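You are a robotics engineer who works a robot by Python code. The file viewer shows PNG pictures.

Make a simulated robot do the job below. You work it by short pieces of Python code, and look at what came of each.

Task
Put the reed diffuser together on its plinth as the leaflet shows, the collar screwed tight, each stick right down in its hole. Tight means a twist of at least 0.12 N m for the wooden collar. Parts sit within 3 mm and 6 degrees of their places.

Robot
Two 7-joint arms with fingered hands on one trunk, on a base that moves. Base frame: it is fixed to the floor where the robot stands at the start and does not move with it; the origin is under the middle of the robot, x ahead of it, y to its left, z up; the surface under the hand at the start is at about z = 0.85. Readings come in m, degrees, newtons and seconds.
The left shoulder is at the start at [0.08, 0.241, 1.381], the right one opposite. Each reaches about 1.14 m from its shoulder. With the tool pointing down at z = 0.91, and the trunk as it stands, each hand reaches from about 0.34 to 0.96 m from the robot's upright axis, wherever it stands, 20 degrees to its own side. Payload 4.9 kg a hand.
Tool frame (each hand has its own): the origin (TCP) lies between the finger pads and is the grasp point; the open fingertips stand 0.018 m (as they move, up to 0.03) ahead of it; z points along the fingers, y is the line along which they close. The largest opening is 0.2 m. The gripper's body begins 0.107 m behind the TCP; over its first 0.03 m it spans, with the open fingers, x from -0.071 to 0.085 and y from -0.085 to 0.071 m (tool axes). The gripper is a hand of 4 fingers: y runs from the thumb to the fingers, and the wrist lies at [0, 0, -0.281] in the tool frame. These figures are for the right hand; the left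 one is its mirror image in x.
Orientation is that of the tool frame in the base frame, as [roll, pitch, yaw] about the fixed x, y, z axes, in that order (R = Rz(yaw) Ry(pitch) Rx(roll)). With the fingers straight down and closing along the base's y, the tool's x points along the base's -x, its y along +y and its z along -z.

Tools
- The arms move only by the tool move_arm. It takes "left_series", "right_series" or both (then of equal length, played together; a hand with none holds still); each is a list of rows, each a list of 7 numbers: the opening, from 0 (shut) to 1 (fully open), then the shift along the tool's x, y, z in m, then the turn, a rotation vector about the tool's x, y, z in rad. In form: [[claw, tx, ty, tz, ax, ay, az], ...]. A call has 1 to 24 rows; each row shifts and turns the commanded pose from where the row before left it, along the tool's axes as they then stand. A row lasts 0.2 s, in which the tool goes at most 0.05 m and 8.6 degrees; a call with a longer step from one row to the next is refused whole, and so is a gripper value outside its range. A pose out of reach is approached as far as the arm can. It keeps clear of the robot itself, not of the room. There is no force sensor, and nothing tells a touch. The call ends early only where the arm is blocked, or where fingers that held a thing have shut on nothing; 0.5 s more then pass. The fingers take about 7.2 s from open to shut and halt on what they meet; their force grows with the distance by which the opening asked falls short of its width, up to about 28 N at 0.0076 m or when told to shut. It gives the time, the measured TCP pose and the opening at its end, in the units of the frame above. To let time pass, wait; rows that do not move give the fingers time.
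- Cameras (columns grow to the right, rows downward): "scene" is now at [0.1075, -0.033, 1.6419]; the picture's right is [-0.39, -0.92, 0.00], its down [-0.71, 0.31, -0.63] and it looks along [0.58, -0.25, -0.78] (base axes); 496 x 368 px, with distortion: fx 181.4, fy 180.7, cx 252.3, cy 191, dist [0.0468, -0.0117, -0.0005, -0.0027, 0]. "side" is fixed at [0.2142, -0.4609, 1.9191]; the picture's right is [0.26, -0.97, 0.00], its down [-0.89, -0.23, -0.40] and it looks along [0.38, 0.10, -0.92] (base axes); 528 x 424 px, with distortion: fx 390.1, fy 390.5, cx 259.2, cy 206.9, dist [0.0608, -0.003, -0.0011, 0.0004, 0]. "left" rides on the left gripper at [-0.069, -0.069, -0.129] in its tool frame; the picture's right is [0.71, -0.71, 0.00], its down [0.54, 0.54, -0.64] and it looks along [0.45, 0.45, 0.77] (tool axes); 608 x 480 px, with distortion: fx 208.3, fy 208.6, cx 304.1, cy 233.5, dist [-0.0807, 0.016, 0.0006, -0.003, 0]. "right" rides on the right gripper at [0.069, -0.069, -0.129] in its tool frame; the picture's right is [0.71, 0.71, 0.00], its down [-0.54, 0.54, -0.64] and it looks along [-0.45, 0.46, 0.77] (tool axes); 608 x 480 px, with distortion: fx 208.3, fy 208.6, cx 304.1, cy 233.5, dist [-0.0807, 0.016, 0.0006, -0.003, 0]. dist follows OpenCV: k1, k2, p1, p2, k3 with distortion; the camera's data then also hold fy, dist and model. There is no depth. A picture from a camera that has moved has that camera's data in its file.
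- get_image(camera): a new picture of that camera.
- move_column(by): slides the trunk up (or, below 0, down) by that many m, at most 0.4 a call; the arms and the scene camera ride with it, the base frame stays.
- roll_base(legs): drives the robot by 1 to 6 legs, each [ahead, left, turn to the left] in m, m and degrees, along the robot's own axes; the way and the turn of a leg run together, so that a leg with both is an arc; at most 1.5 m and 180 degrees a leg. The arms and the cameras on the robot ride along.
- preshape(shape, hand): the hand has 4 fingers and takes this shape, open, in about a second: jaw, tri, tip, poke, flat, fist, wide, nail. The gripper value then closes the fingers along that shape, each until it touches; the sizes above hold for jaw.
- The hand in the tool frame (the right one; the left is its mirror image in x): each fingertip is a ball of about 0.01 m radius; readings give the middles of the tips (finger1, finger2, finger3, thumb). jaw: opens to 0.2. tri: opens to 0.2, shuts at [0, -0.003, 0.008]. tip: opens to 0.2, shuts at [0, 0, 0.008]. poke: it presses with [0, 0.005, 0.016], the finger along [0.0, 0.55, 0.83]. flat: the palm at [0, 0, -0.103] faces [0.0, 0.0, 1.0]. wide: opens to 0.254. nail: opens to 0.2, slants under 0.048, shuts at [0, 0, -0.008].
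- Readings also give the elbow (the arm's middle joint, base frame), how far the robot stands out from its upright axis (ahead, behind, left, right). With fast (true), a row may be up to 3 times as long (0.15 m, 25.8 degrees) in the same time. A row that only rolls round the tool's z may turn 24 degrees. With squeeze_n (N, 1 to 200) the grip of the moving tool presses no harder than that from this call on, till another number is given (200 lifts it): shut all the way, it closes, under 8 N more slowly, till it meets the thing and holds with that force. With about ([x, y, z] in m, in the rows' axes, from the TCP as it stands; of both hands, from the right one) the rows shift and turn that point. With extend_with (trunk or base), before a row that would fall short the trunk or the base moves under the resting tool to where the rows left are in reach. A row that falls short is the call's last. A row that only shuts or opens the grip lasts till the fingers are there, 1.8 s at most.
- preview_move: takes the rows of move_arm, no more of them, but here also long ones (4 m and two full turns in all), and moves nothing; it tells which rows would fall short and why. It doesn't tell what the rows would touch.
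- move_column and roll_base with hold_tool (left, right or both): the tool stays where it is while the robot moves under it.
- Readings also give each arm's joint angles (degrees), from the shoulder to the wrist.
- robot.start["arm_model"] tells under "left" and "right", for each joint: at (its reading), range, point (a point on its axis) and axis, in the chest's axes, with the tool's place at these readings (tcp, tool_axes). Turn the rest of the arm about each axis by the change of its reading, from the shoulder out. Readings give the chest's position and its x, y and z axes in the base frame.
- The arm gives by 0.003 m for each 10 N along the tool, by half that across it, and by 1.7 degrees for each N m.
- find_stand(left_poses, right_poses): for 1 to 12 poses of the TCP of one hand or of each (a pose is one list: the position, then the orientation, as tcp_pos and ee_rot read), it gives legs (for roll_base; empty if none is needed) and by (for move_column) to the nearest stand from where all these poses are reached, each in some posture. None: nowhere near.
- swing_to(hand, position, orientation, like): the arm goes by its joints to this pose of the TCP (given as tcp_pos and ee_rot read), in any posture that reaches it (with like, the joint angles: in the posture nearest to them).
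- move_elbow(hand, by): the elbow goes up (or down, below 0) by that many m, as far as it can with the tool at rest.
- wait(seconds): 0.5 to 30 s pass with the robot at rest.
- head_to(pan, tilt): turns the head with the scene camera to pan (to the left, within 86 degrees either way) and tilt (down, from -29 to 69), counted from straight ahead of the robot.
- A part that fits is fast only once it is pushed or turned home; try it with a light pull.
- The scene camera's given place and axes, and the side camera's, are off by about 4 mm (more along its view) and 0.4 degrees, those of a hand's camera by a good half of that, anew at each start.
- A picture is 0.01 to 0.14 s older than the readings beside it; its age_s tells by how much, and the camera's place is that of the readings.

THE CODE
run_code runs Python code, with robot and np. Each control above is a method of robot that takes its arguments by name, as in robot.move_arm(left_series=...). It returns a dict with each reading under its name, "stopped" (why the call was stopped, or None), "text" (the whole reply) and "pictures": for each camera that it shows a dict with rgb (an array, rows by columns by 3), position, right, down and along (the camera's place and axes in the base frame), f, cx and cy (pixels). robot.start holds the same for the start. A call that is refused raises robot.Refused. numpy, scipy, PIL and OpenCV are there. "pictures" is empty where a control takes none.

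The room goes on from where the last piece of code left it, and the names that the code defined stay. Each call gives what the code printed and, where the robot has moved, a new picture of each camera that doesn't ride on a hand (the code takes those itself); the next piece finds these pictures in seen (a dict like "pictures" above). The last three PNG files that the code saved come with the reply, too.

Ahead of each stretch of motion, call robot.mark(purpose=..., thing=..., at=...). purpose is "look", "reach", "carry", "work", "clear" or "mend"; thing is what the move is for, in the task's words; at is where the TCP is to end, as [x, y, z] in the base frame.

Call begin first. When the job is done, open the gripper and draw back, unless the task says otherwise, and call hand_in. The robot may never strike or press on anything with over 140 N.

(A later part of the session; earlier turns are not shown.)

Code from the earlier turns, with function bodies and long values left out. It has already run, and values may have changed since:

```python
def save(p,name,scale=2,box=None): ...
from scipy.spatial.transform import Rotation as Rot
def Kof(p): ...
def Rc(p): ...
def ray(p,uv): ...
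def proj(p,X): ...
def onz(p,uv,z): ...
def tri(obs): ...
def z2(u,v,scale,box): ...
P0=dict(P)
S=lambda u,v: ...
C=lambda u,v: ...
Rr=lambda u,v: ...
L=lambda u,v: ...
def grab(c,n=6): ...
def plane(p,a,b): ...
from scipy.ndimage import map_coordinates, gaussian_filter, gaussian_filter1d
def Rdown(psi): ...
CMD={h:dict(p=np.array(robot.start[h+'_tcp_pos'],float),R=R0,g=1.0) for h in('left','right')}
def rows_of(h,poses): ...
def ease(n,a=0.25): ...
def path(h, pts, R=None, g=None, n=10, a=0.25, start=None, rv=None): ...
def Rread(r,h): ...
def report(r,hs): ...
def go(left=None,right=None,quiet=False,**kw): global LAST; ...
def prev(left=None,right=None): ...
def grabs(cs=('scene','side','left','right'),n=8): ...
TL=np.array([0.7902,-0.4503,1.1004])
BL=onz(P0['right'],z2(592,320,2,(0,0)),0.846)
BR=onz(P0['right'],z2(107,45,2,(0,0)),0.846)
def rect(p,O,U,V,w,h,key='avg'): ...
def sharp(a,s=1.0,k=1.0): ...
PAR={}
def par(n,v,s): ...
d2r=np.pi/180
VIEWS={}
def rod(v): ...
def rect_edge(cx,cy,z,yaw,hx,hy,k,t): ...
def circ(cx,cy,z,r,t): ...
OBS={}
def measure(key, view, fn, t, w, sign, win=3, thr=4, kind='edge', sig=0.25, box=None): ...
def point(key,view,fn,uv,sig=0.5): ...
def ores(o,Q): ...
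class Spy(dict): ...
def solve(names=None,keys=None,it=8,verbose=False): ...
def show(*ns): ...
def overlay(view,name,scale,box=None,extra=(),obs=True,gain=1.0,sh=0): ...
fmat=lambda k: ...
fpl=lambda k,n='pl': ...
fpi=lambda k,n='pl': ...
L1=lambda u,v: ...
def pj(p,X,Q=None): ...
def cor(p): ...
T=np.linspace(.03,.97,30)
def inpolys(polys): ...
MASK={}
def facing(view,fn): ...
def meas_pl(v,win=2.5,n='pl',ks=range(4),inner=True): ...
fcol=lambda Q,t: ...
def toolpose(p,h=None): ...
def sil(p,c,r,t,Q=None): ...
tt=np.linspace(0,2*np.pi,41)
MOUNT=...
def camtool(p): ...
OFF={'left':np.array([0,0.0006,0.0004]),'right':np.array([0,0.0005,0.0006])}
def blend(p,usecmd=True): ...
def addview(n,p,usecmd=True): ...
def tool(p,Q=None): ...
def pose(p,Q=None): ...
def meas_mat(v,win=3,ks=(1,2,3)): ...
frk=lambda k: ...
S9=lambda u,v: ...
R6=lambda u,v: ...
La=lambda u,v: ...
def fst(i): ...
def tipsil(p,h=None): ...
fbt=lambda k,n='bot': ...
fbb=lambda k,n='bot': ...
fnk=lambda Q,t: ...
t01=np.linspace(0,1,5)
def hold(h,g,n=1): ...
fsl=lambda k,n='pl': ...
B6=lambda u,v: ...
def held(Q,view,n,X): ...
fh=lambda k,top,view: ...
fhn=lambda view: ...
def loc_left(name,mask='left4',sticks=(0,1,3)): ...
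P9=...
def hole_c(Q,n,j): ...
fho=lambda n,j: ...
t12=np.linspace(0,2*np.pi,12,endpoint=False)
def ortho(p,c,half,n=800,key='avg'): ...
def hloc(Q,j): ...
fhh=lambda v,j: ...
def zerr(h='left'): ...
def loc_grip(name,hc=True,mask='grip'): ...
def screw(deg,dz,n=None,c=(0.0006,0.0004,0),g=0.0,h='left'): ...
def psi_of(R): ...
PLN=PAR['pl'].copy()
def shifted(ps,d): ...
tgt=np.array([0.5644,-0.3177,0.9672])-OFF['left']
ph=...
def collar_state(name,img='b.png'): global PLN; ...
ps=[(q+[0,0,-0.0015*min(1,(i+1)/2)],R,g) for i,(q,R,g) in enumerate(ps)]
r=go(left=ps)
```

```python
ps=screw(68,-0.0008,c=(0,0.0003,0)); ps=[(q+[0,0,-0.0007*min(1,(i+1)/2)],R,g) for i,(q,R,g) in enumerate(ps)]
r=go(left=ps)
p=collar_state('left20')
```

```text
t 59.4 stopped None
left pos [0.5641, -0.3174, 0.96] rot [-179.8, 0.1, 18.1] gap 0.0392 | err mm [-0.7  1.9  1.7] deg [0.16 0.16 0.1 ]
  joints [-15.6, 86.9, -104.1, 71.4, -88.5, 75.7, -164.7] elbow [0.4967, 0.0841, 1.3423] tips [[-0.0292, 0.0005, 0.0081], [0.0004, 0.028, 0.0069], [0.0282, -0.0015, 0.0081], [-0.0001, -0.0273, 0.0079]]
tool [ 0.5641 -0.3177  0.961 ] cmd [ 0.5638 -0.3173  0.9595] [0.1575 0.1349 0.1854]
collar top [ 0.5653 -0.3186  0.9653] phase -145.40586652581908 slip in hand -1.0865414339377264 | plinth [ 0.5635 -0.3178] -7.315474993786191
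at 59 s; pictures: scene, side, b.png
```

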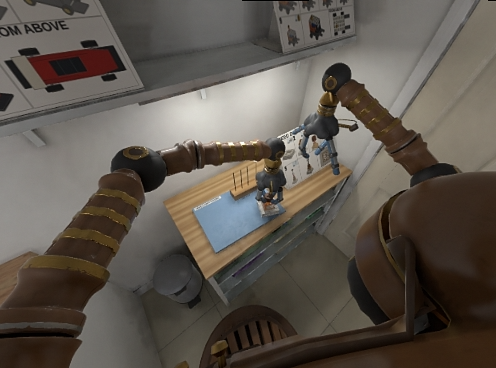

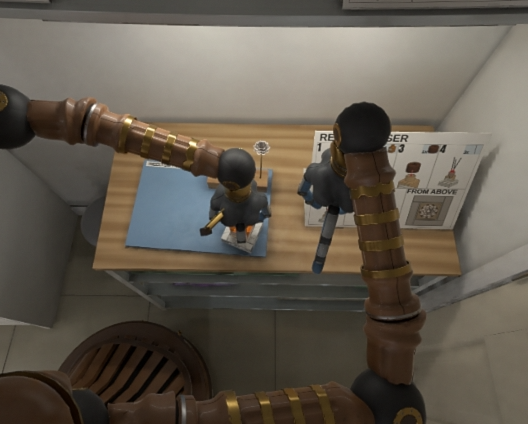

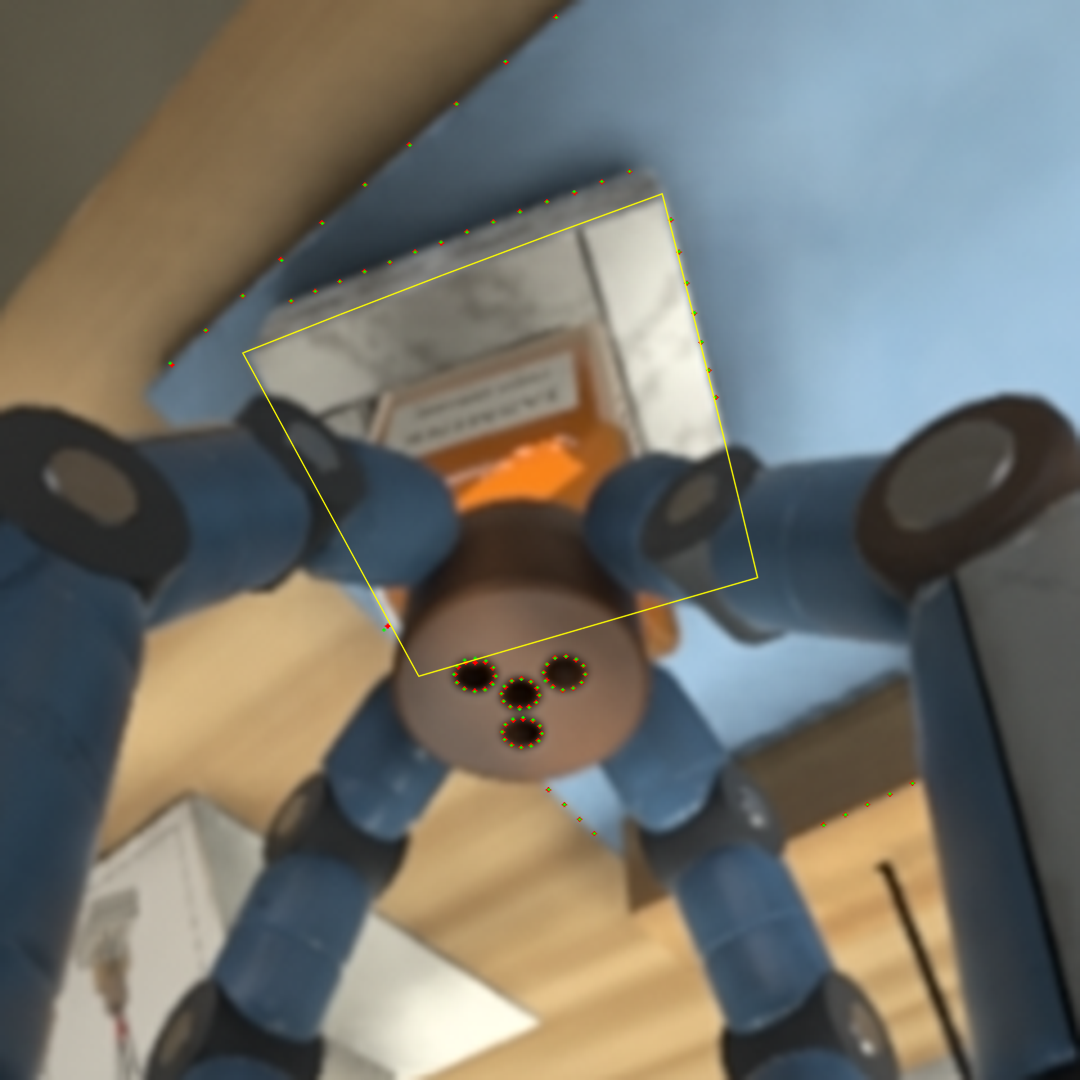

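```python
tgt=np.array([0.5641,-0.3177,0.9648])-OFF['left']
r=go(left=[(tgt-[0,0,.0035],CMD['left']['R'],0.0),(tgt-[0,0,.0035],CMD['left']['R'],0.28),(tgt,Rot.from_euler('z',8,degrees=True)*CMD['left']['R'],0.28)]+[(tgt,Rot.from_euler('z',8,degrees=True)*R,0.28) for _,R,_ in screw(-230,0,n=10,c=(0,0,0))])
Pq2=grabs(('left',))['left']
r=go(left=hold('left',0.0),squeeze_n=6)
ps=screw(85,-0.0009,c=(0,0,0)); ps=[(q+[0,0,-0.0025*min(1,(i+1)/2)],R,g) for i,(q,R,g) in enumerate(ps)]
if r['left_finger_gap']<0.043:
    ph=ph-239*d2r; PAR['hc'][:3]=[0,0,-0.0035]
    r=go(left=ps)
    p=collar_state('left21')
```

```text
t 63.5 stopped None
left pos [0.5656, -0.3188, 0.9627] rot [-180.0, 0.1, -103.6] gap 0.0564 | err mm [ 0.5  0.9 -0.9] deg [ 0.1  -0.02  0.4 ]
  joints [-16.2, 89.4, -107.4, 71.6, -85.1, 73.2, 73.6] elbow [0.4974, 0.0787, 1.3645] tips [[-0.0369, -0.0002, 0.008], [-0.0004, 0.0368, 0.0082], [0.0381, -0.0004, 0.0075], [-0.0001, -0.0376, 0.0074]]
t 65.6 stopped None
left pos [0.5655, -0.3184, 0.9624] rot [180.0, 0.1, -103.8] gap 0.0382 | err mm [ 0.4  1.3 -1.2] deg [ 0.1  -0.02  0.2 ]
  joints [-16.1, 89.4, -107.4, 71.6, -85.1, 73.2, 73.3] elbow [0.495, 0.0782, 1.36] tips [[-0.0291, 0.0002, 0.0082], [0.0002, 0.0291, 0.0083], [0.0275, 0.0003, 0.0081], [-0.0002, -0.0281, 0.0077]]
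t 68.1 stopped None
left pos [0.5637, -0.319, 0.961] rot [180.0, 0.0, 171.2] gap 0.0388 | err mm [-1.4  0.7  0.8] deg [ 0.  -0.   0.2]
  joints [-15.8, 88.3, -105.9, 71.8, -86.8, 74.1, -11.5] elbow [0.4994, 0.081, 1.3546] tips [[-0.0285, 0.0007, 0.0078], [0.0019, 0.0299, 0.0076], [0.0283, -0.0012, 0.007], [-0.0002, -0.0281, 0.0077]]
tool [ 0.564  -0.3184  0.9619] cmd [ 0.5641 -0.3177  0.9614] [-0.1132 -0.0134  0.0466]
collar top [ 0.5638 -0.3168  0.9655] phase 135.74180510825732 slip in hand 6.201349457555728 | plinth [ 0.5634 -0.3176] -7.195339555878356
at 68 s; pictures: scene, side, b.png
```

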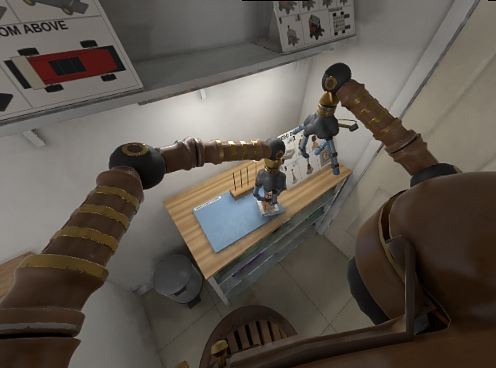

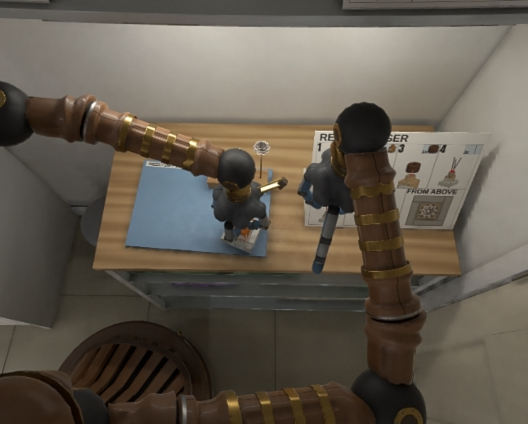

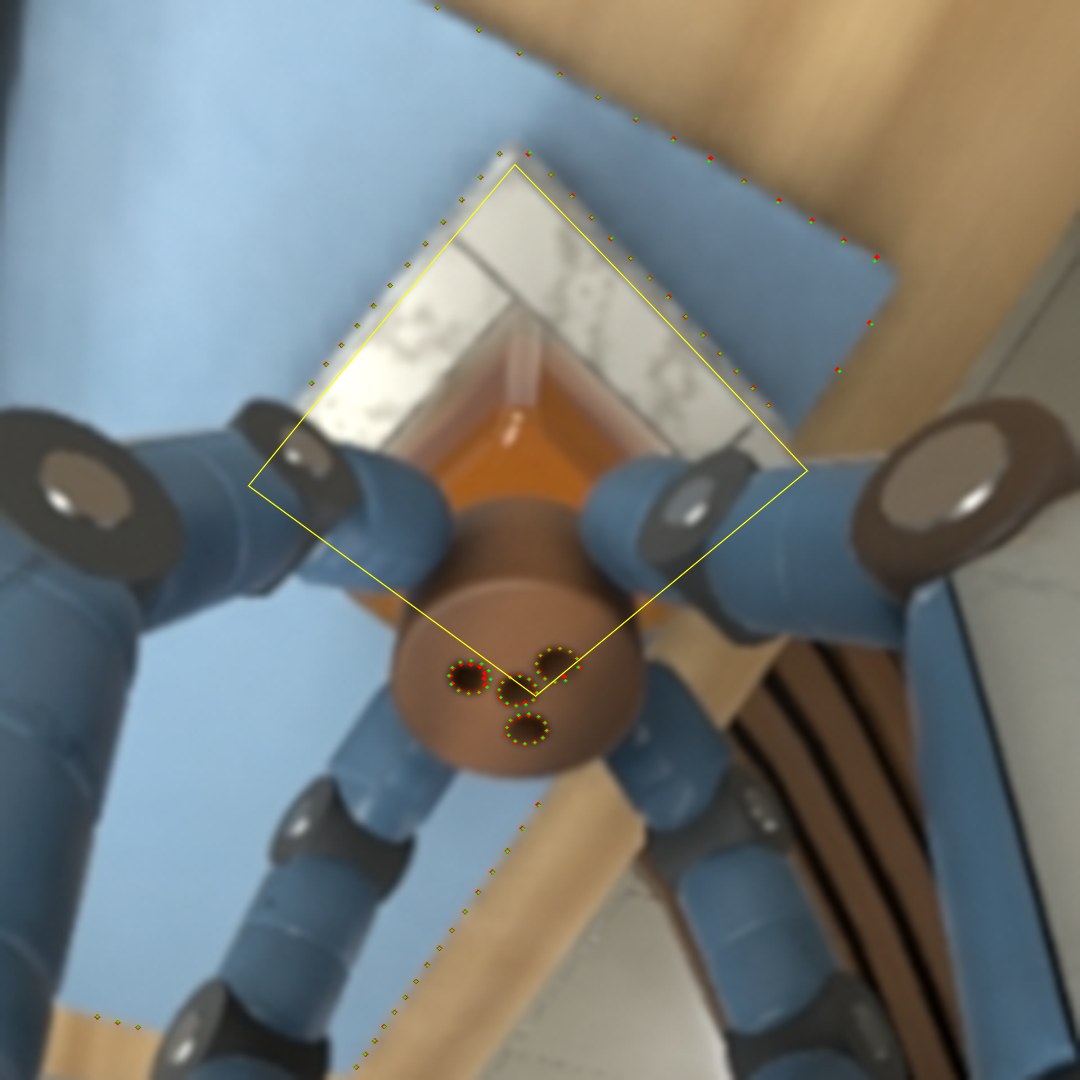

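```python
ph=ph+6.2*d2r
p0=CMD['left']['p'].copy()
ps=[(p0+[0,0,-.0015],CMD['left']['R'],0.0),(p0+[0,0,-.003],CMD['left']['R'],0.0)]+[(q+[0,0,-0.003],R,g) for q,R,g in screw(20,-0.0002,n=4,c=(0,0,0))]
r=go(left=ps,squeeze_n=13)
p=collar_state('left22')
```

```text
t 69.9 stopped None
left pos [0.5629, -0.3197, 0.96] rot [179.9, -0.1, 151.5] gap 0.0376 | err mm [-2.2  0.   3. ] deg [0.14 0.04 0.5 ]
  joints [-15.9, 87.9, -105.7, 71.4, -87.0, 74.4, -31.4] elbow [0.4978, 0.0797, 1.3504] tips [[-0.027, 0.002, 0.0076], [0.0005, 0.0277, 0.0084], [0.0261, -0.0011, 0.0068], [-0.0005, -0.0266, 0.0077]]
tool [ 0.5633 -0.3183  0.9606] cmd [ 0.5641 -0.3177  0.9582] [-0.0128  0.1219  0.3838]
collar top [ 0.5629 -0.3157  0.9644] phase 122.37430847435823 slip in hand 6.296449870524095 | plinth [ 0.5636 -0.3176] -7.331056646104883
at 70 s; pictures: scene, side, b.png
```

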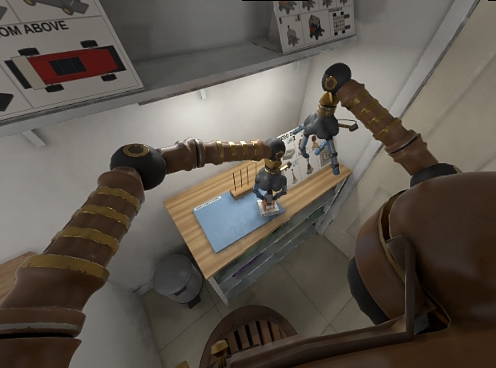

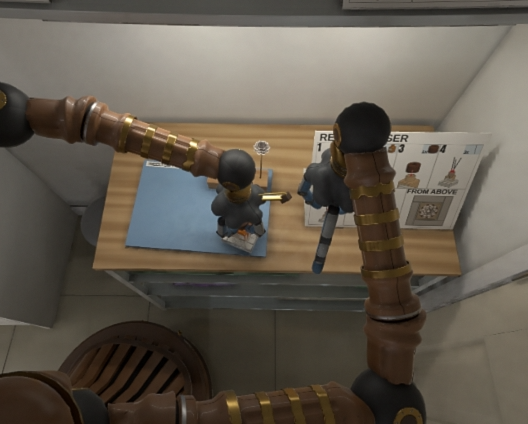

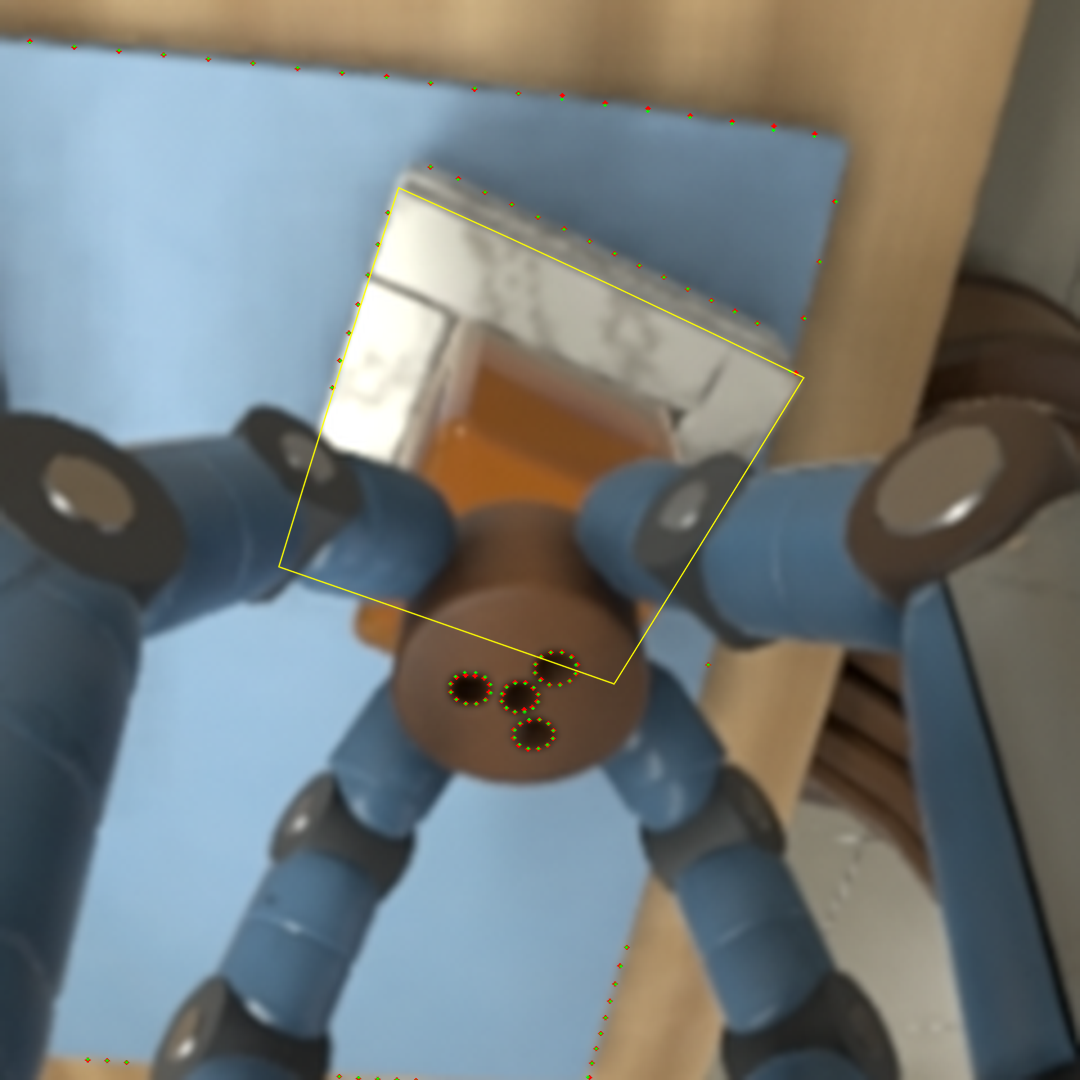

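```python
ph=ph+6.3*d2r; PAR['hc'][:3]=[0,0.0003,-0.005]
r=go(left=screw(14,-0.001,n=3,c=(0,0,0)),squeeze_n=15)
p=collar_state('left23')
```

```text
t 70.9 stopped None
left pos [0.5643, -0.3185, 0.9586] rot [179.9, -0.1, 137.7] gap 0.0377 | err mm [-0.8  1.2  2.6] deg [0.14 0.01 0.7 ]
  joints [-15.9, 87.8, -105.6, 71.3, -87.2, 74.5, -45.2] elbow [0.4977, 0.0829, 1.3527] tips [[-0.0271, 0.0017, 0.007], [0.0015, 0.0269, 0.0069], [0.0261, -0.0011, 0.0068], [-0.0005, -0.0266, 0.0077]]
tool [ 0.5644 -0.318   0.9595] cmd [ 0.5641 -0.3177  0.9572] [0.0701 0.018  0.6868]
collar top [ 0.5646 -0.3155  0.9646] phase 114.85469072046561 slip in hand 6.17427197526795 | plinth [ 0.5646 -0.3173] -14.49402043951903
at 71 s; pictures: scene, side, b.png
```

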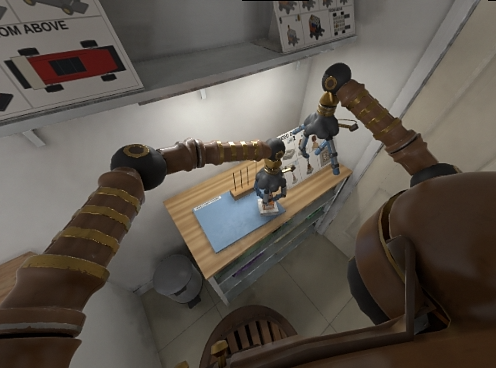

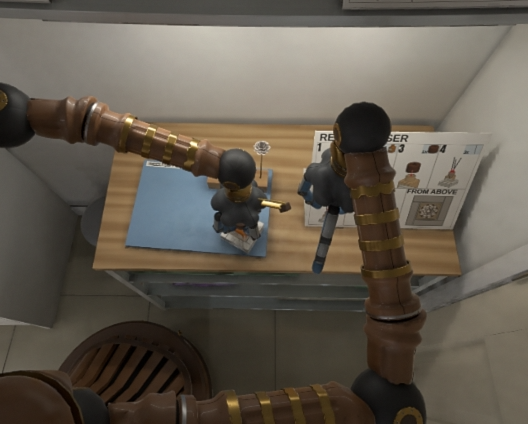

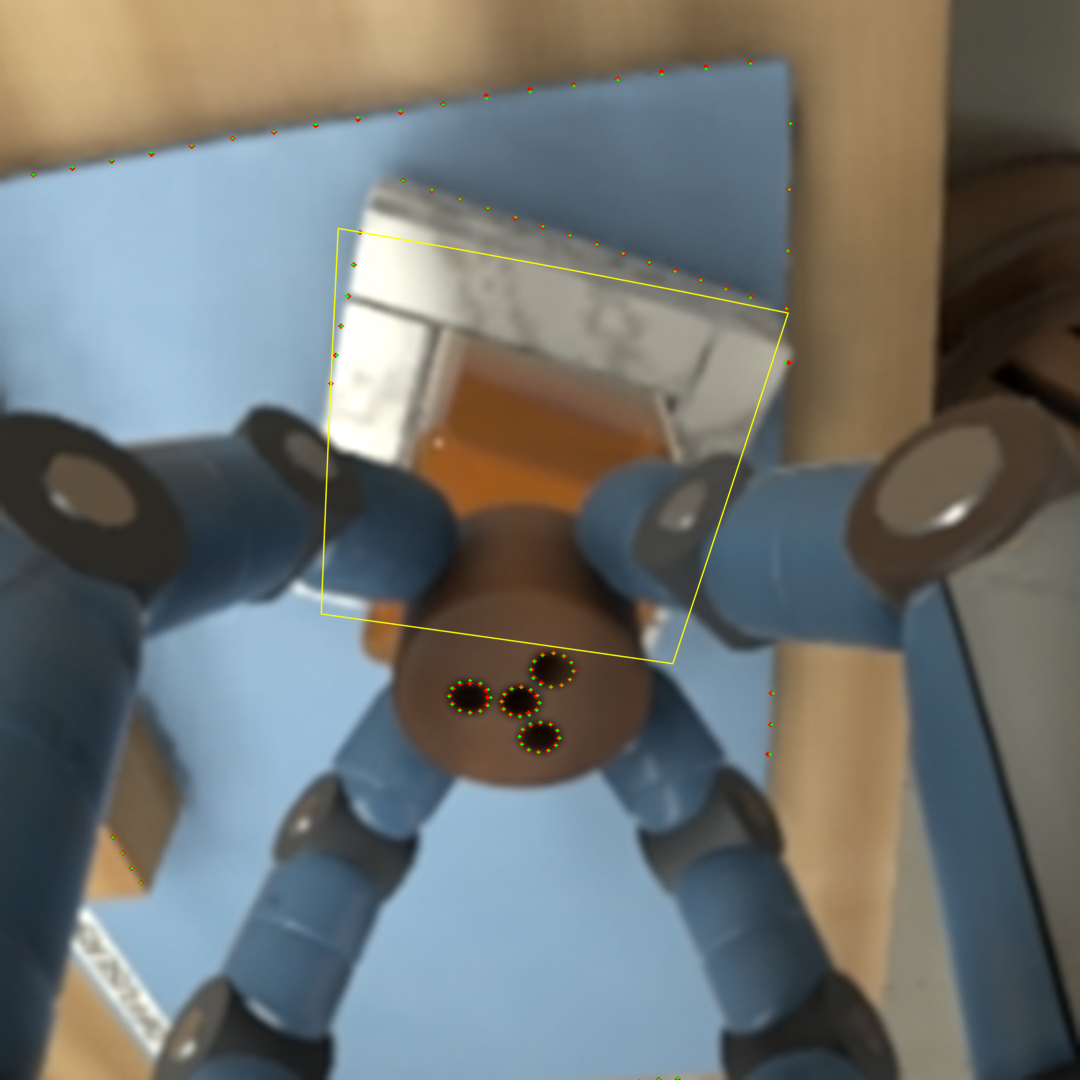

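```python
PLN=PAR['pl_left23'].copy()
def onplane_tool(p,uv,ax,val):
    o,d=ray(cor(p),uv); t,R=tool(p); o=R.T@(o-t); d=R.T@d; return o+d*(val-o[ax])/d[ax]
p=VIEWS['right9']
for n,uv,ax,val in(('th pip',(428,373),0,.013),('th dip',(533,378),0,.011),('th base',(305,640),0,0),('th prox',(330,600),0,0),('f1 pip',(990,286),1,-.013),('f1 dip',(1022,143),1,-.011),('f1 prox',(915,615),1,0)):
    print(n,onplane_tool(p,np.array(uv)/2-.25,ax,val))
addview('scene9',P9['scene']); meas_mat('scene9',2,(2,3)); solve(['v_scene9'])
sc=cor(VIEWS['scene9']); sd=cor(VIEWS['side9'])
overlay('scene9','a.png',3,(60,0,420,260),obs=False); overlay('side9','b.png',2.5,(0,0,528,280),obs=False)
n,o=plane(sc,(150,101),(353,38.5))
for uv in [(60,23),(260,25),(500,25)]:
    o2,d=ray(sd,uv); X=o2+d*((o-o2)@n)/(d@n); print('shelf',X,X[0]*.971+X[1]*.238)
print(pj(VIEWS['side9'],np.array([[0.58,-0.522,1.427],[0.58+.055*.2555,-0.522-.055*.9668,1.427]])))
```

```text
th pip [ 0.013  -0.0647 -0.0491]
th dip [ 0.011  -0.04   -0.0164]
th base [ 0.     -0.0581 -0.102 ]
th prox [ 0.     -0.0577 -0.0952]
f1 pip [ 0.0994 -0.013  -0.0664]
f1 dip [ 0.127  -0.011  -0.0347]
f1 prox [ 0.0635  0.     -0.1007]
shelf [0.657  0.0013 1.4237] 0.638251272647763
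shelf [ 0.7376 -0.3234  1.4299] 0.6392228750056494
shelf [ 0.8115 -0.6972  1.4446] 0.621985591500063
[[361.9772 128.4627]
 [399.418  128.1967]]
at 71 s; pictures: a.png, b.png
```

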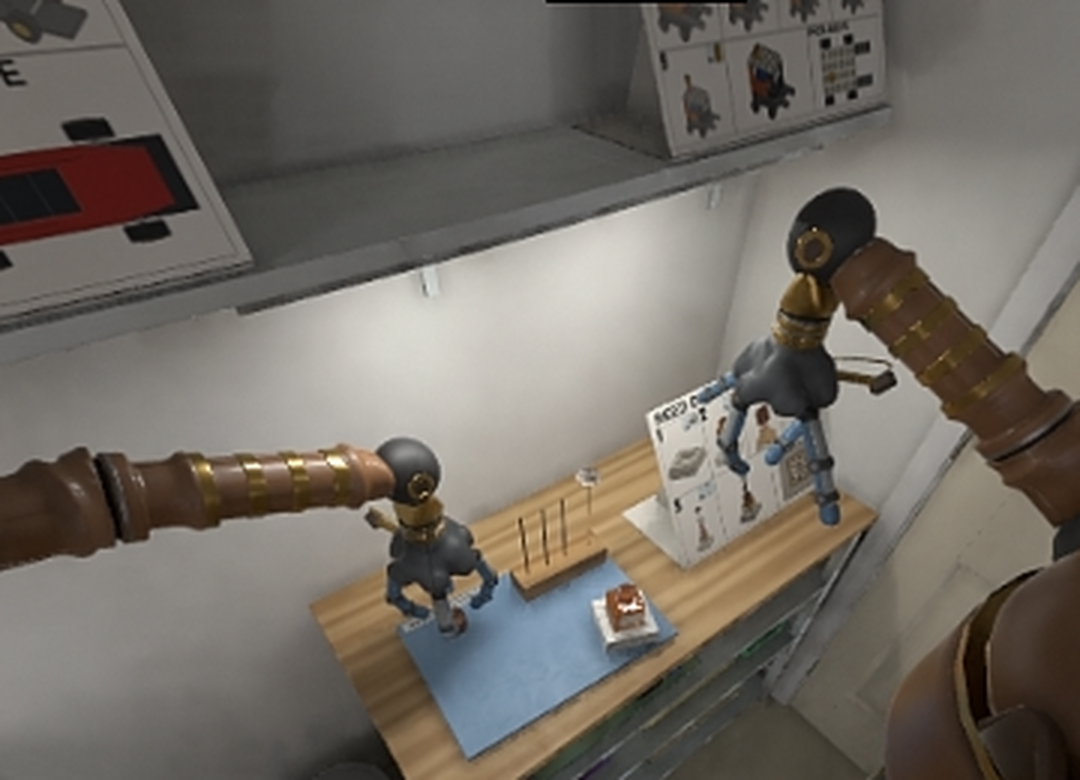

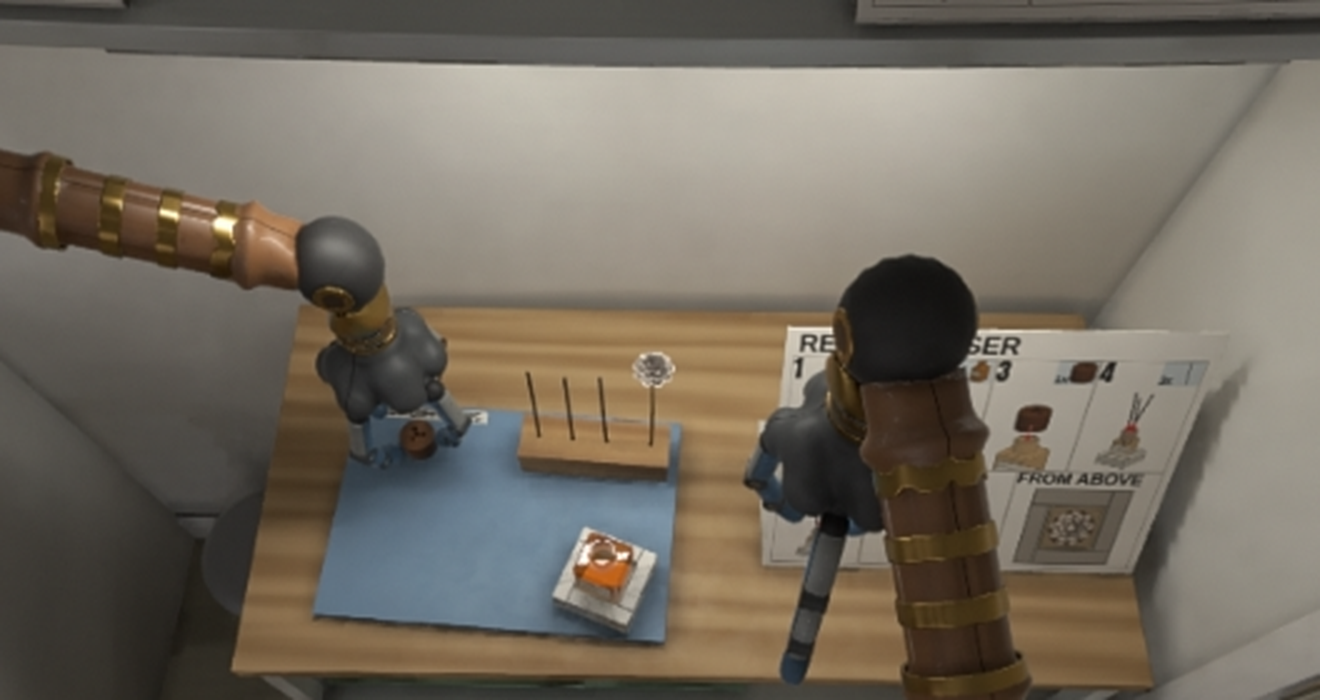

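```python
def seg(a,b,r,n=8): return [np.r_[np.array(a)*(1-s)+np.array(b)*s,r] for s in np.linspace(0,1,n)]
def hand_spheres(h,g,shape):
    rt=0.01+0.1*g; out=[]
    for k,d in enumerate([(1,0),(0,1),(-1,0),(0,-1)]):
        J=[(0.058,-.105),(0.05+0.58*rt,-.048),(0.02+0.82*rt,-.017),(rt,.009)] if (shape=='jaw' or k%2) else [(0.06,-.105),(.0994,-.066),(.127,-.035),(.146,-.0125)]
        J=[(d[0]*a,d[1]*a,z) for a,z in J]; out+=seg(J[0],J[1],.016)+seg(J[1],J[2],.014)+seg(J[2],J[3],.011,6)
    out+=[np.array([0,0,-.15,.06])]+[np.array([.058*a,.058*b,-.12,.028]) for a,b in[(1,0),(0,1),(-1,0),(0,-1)]]+seg((0,0,-.2),(0,0,-.281),.044,3)+[np.r_[MOUNT[h][0],.025]]
    return np.array(out)
def world_sph(h,pose_,shape):
    S_=hand_spheres(h,pose_[2],shape); S_[:,:3]=pose_[0]+pose_[1].apply(S_[:,:3]); return S_
OBST={}
for i in range(4): OBST['s%d'%i]=np.array(seg(*fst(i)(PAR,np.array([0,.136 if i<3 else .15])),.002,40))
OBST['flower']=np.array([np.r_[fst(3)(PAR,np.array([.155]))[0],.024]])
OBST['leaflet']=np.array([np.r_[TL+[-.004,-.004,.012]+(BR-BL)*a+(BL-TL)*b,.005] for a in np.linspace(0,1,25) for b in np.linspace(0,1,20)])
OBST['shelf']=np.array([[.971*e-.238*l,.238*e+.971*l,1.435,.02] for e in np.arange(.645,.86,.02) for l in np.arange(-.9,.5,.02)])
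OBST['bottle']=np.array(seg((.5645,-.3173,.88),(.5645,-.3173,.915),.04,3)+[np.array([.5645,-.3173,.95,.027])])
def dist_s(A,B): return (np.linalg.norm(A[:,None,:3]-B[None,:,:3],axis=2)-A[:,None,3]-B[None,:,3]).min()
def clear(h,ps,shape,skip=(),load=None):
    res={}
    for i,q in enumerate(ps):
        A=world_sph(h,q,shape) if load is None else np.c_[q[0]+q[1].apply(load[:,:3]),load[:,3]]
        for n,B in OBST.items():
            if n in skip: continue
            d=dist_s(A,B)
            if n not in res or d*1e3<res[n][0]: res[n]=(round(float(d*1e3),1),i)
    print(h,'load' if load is not None else '',res)
def azv(a): return np.array([np.cos(a*d2r),np.sin(a*d2r),0])
def lean(az,deg): return Rot.from_rotvec(np.cross([0,0,1.],azv(az))*deg*d2r)   # top leans toward az
RL=lean(100,60)*Rdown(-35); pL=np.array([0.50,0.0,1.075])
p0=CMD['left']['p'].copy()
up=path('left',[p0+[0,0,.05]],None,0.3,n=4,start=(p0,CMD['left']['R'],.3))
back=path('left',[p0+[0,0.02,.11],[0.53,-0.15,1.09],pL],RL,0.3,n=14,start=up[-1])
clear('left',up+back,'jaw'); prev(left=up+back)
OBST['lefthand']=world_sph('left',back[-1],'jaw')
q=dict(cam='left',name='tmp',tp=pL,tR=RL.as_matrix(),**{k:P0['left'][k] for k in('f','fy','cx','cy','dist')}); par('v_tmp',np.zeros(6),1)
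print(pose(q)[0],pj(q,np.array([[.5645,-.3173,.9655],[.5645,-.3173,1.1],[.721,-.276,1.03],[.707,-.198,1.03],[.735,-.329,1.06]])))
GZ=0.033
def grip_point(i): return fst(i)(PAR,np.array([PAR['s%d'%i][4]-GZ-PAR['rack'][2]]))[0]
gp=grip_point(2); show('s0','s1','s2','s3')
pre=gp+[0,0,.008+.03]+0.018*azv(130)
ps=path('right',[[0.6,-0.40,1.15],[0.62,-0.25,1.10],pre+0.04*azv(150)+[0,0,.025],pre],Rdown(-50),0.13,n=16)
clear('right',ps,'tip'); prev(right=ps)
clear('right',path('right',[gp+[0,0,.008]],None,.02,n=5,start=ps[-1]),'tip')
for az,psi in((114.9,-50),(354.9,-50),(234.9,14)):
    Lr=lean(az-77.6,11); H=np.array([.5645,-.3173,.9655])+.0082*azv(az); u=Lr.apply([0,0,1.])
    qs=[(H+u*(0.145+s),Lr*Rdown(psi),.02) for s in(.01,-.03,-.06,-.09)]
    clear('right',qs,'tip'); prev(right=[ps[-1]]+qs)
```

```text
left  {'s0': (95.3, 7), 's1': (85.1, 0), 's2': (87.9, 0), 's3': (103.9, 0), 'flower': (81.6, 5), 'leaflet': (120.2, 0), 'shelf': (130.7, 9), 'bottle': (0.3, 0)}
every row is in reach
left fingertips at the last pose, as now bent (base frame): [[0.52, -0.011, 1.088], [0.515, 0.008, 1.054], [0.478, 0.0, 1.056], [0.482, -0.019, 1.088]]
[0.4881 0.058  1.2179] [[296.9713  83.8153]
 [293.8069 -17.0377]
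 [192.4104  51.5115]
 [180.4204  84.2382]
 [187.8522   9.5809]]
s0 [ 0.7063 -0.1976  0.029  -0.0014  1.0344] +- [0.0004 0.0004 0.0084 0.0065 0.0031]
s1 [ 0.7133 -0.2362 -0.0021  0.0168  1.035 ] +- [0.0007 0.0005 0.0095 0.0071 0.0032]
s2 [ 0.7201 -0.2752  0.0049  0.0141  1.0349] +- [0.0008 0.0007 0.0098 0.0084 0.0018]
s3 [ 0.7299 -0.3272  0.0299 -0.0075  1.03  ] +- [0.0007 0.0004 0.0098 0.0042 0.03  ]
right  {'s0': (26.3, 12), 's1': (-6.5, 12), 's2': (15.8, 15), 's3': (46.6, 11), 'flower': (21.1, 11), 'leaflet': (42.5, 4), 'shelf': (38.1, 10), 'bottle': (109.7, 9), 'lefthand': (126.1, 11)}
right hand would fall short: row 5, 6, 7, 8, 9, 10, 11, 12, 13, 14, 15 (row 5: the arm would meet the other arm; short by 0.012 m and 1.0 degrees; another posture of the arm reaches the last pose; with extend_with the robot looks for a place from which the rows are in reach)
right fingertips at the last pose, as now bent (base frame): [[0.615, -0.146, 1.055], [0.727, -0.243, 1.034], [0.803, -0.37, 1.055], [0.69, -0.274, 1.034]]
right  {'s0': (36.0, 0), 's1': (6.3, 0), 's2': (-1.0, 4), 's3': (34.4, 4), 'flower': (15.0, 4), 'leaflet': (82.3, 2), 'shelf': (54.6, 0), 'bottle': (113.0, 4), 'lefthand': (142.1, 0)}
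right  {'s0': (94.9, 3), 's1': (81.7, 3), 's2': (85.8, 3), 's3': (87.0, 3), 'flower': (64.0, 2), 'leaflet': (68.4, 3), 'shelf': (41.9, 0), 'bottle': (25.1, 3), 'lefthand': (135.1, 1)}
right hand would fall short: row 1, 2, 3, 4, 5 (row 1: the arm would meet the other arm; short by 0.176 m and 28.0 degrees; the last pose is in reach with the trunk moved by -0.3 m; with extend_with the robot looks for a place from which the rows are in reach)
right fingertips at the last pose, as now bent (base frame): [[0.477, -0.188, 1.036], [0.586, -0.288, 1.009], [0.665, -0.412, 1.033], [0.549, -0.319, 1.018]]
right  {'s0': (125.0, 3), 's1': (103.6, 3), 's2': (93.9, 3), 's3': (102.8, 3), 'flower': (80.1, 3), 'leaflet': (42.6, 3), 'shelf': (114.8, 0), 'bottle': (23.8, 3), 'lefthand': (176.8, 3)}
right hand would fall short: row 1, 2, 3, 4, 5 (row 1: the arm would meet the other arm; short by 0.176 m and 28.0 degrees; the last pose is in reach with the trunk moved by -0.3 m; with extend_with the robot looks for a place from which the rows are in reach)
right fingertips at the last pose, as now bent (base frame): [[0.481, -0.22, 1.058], [0.592, -0.31, 1.016], [0.668, -0.439, 1.011], [0.554, -0.341, 1.011]]
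right  {'s0': (76.9, 3), 's1': (45.2, 3), 's2': (26.1, 3), 's3': (52.4, 3), 'flower': (30.4, 3), 'leaflet': (175.5, 3), 'shelf': (184.7, 0), 'bottle': (23.9, 3), 'lefthand': (195.7, 3)}
right hand would fall short: row 1, 2, 3, 4, 5 (row 1: the arm would meet the other arm; short by 0.176 m and 28.0 degrees; the last pose is in reach with the trunk moved by -0.3 m; with extend_with the robot looks for a place from which the rows are in reach)
right fingertips at the last pose, as now bent (base frame): [[0.408, -0.354, 1.012], [0.546, -0.296, 1.011], [0.687, -0.281, 1.057], [0.557, -0.343, 1.016]]
at 71 s; pictures: scene, side
```

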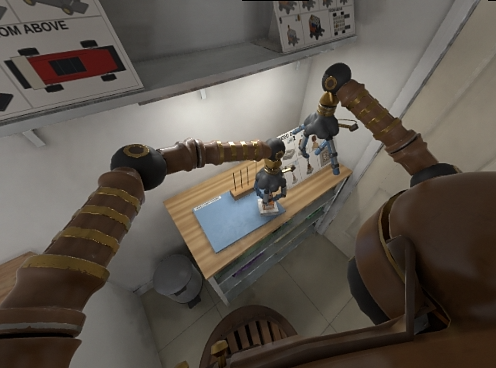

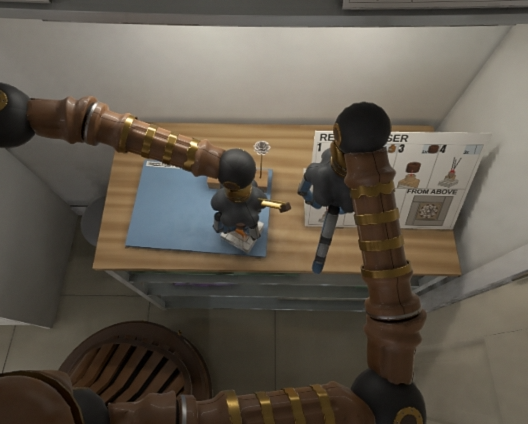

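```python
RL=lean(103,66)*Rdown(-32); pL=np.array([0.505,-0.06,1.035])
p0=CMD['left']['p'].copy()+[0,0,.001]
up=path('left',[p0+[0,0,.045]],None,0.3,n=4,start=(p0,CMD['left']['R'],.3))
back=path('left',[p0+[0,0.01,.10],[0.54,-0.2,1.07],pL],RL,0.3,n=14,start=up[-1])
del OBST['lefthand']; clear('left',up+back,'jaw'); r=prev(left=up+back)
OBST['lefthand']=world_sph('left',back[-1],'jaw')
q.update(tp=pL,tR=RL.as_matrix())
print(pose(q)[0],pj(q,np.array([[.5645,-.3173,.9655],[.5645,-.3173,1.1],[.721,-.276,1.03],[.707,-.198,1.03],[.735,-.329,1.06]])))
for az,psi in((114.9,-50),(354.9,-50),(234.9,14)):
    Lr=lean(az-77.6,11); H=np.array([.5645,-.3173,.9655])+.0082*azv(az); u=Lr.apply([0,0,1.])
    clear('right',[(H+u*(0.145+s),Lr*Rdown(psi),.02) for s in(.01,-.03,-.06,-.09)]+[(grip_point(0),Rdown(-50),.1),(grip_point(0)+[-.08,-.03,.08],Rdown(-50),.1)],'tip',skip=[k for k in OBST if k!='lefthand'])
if 'every row' in r['text']:
    robot.mark(purpose="clear",thing="wooden collar",at=list(map(float,pL)))
    r=go(left=[(p0,CMD['left']['R'],0.0),(p0,CMD['left']['R'],0.3)])
    p=loc_grip('left24',mask='left4')
    if r['left_finger_gap']>0.05:
        r=go(left=up,quiet=True); P25=grabs(('left',)); addview('left25',P25['left'])
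        r=go(left=back); P26=grabs()
        for c in P26: addview(c+'26',P26[c])
        par('c1',[.5645,-.3173,.9655,114.9*d2r],[.003,.003,.003,.1]); par('pl1',PLN,[.003,.003,1,.1])
        ex3=lambda:[fpl(k,'pl1')(PAR,t01) for k in range(4)]+[fho('c1',j)(PAR,tt) for j in range(4)]+[fmat(k)(PAR,T) for k in (0,2,3)]+[fst(i)(PAR,np.array([0,.136])) for i in range(4)]
        overlay('left25','a.png',6,(205,85,405,305),ex3()); overlay('left26','b.png',3,(60,0,460,300),ex3()); overlay('right26','c.png',7,(285,145,445,315),ex3());
```

```text
left  {'s0': (94.8, 7), 's1': (85.1, 0), 's2': (87.9, 0), 's3': (103.8, 5), 'flower': (81.5, 6), 'leaflet': (120.2, 0), 'shelf': (144.5, 8), 'bottle': (0.3, 0)}
every row is in reach
left fingertips at the last pose, as now bent (base frame): [[0.525, -0.068, 1.049], [0.52, -0.053, 1.013], [0.484, -0.063, 1.015], [0.488, -0.078, 1.049]]
[0.4868 0.0115 1.1709] [[301.4763 102.7694]
 [300.1673 -11.0714]
 [185.3774  63.047 ]
 [164.134   95.4868]
 [184.9642  20.5209]]
right  {'lefthand': (34.6, 5)}
right  {'lefthand': (34.6, 5)}
right  {'lefthand': (34.6, 5)}
t 72.5 stopped None
left pos [0.565, -0.3181, 0.9582] rot [179.9, -0.2, 136.9] gap 0.0604 | err mm [-0.1  1.6  1.2] deg [ 0.21  0.08 -0.1 ]
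  joints [-15.9, 87.7, -105.6, 71.3, -87.3, 74.5, -45.8] elbow [0.4977, 0.0829, 1.3527] tips [[-0.0399, 0.0001, 0.0077], [-0.0002, 0.0406, 0.0078], [0.0401, 0.0001, 0.008], [-0.0003, -0.0403, 0.0074]]
tool [ 0.564  -0.3186  0.9583] cmd [ 0.5641 -0.3177  0.9582] [ 0.0733  0.1416 -0.0621]
t 77.0 stopped None
left pos [0.5012, -0.0587, 1.0351] rot [-122.3, 40.2, 170.9] gap 0.0604 | err mm [-3.8  1.3  0.1] deg [0.08 0.03 0.1 ]
  joints [58.8, 73.5, -118.1, 131.6, -130.1, 15.6, -35.5] elbow [0.3317, 0.5845, 1.2348] tips [[-0.0399, 0.0001, 0.0077], [-0.0002, 0.0406, 0.0078], [0.0401, 0.0001, 0.008], [-0.0003, -0.0403, 0.0074]]
at 77 s; pictures: scene, side, a.png, b.png, c.png
```

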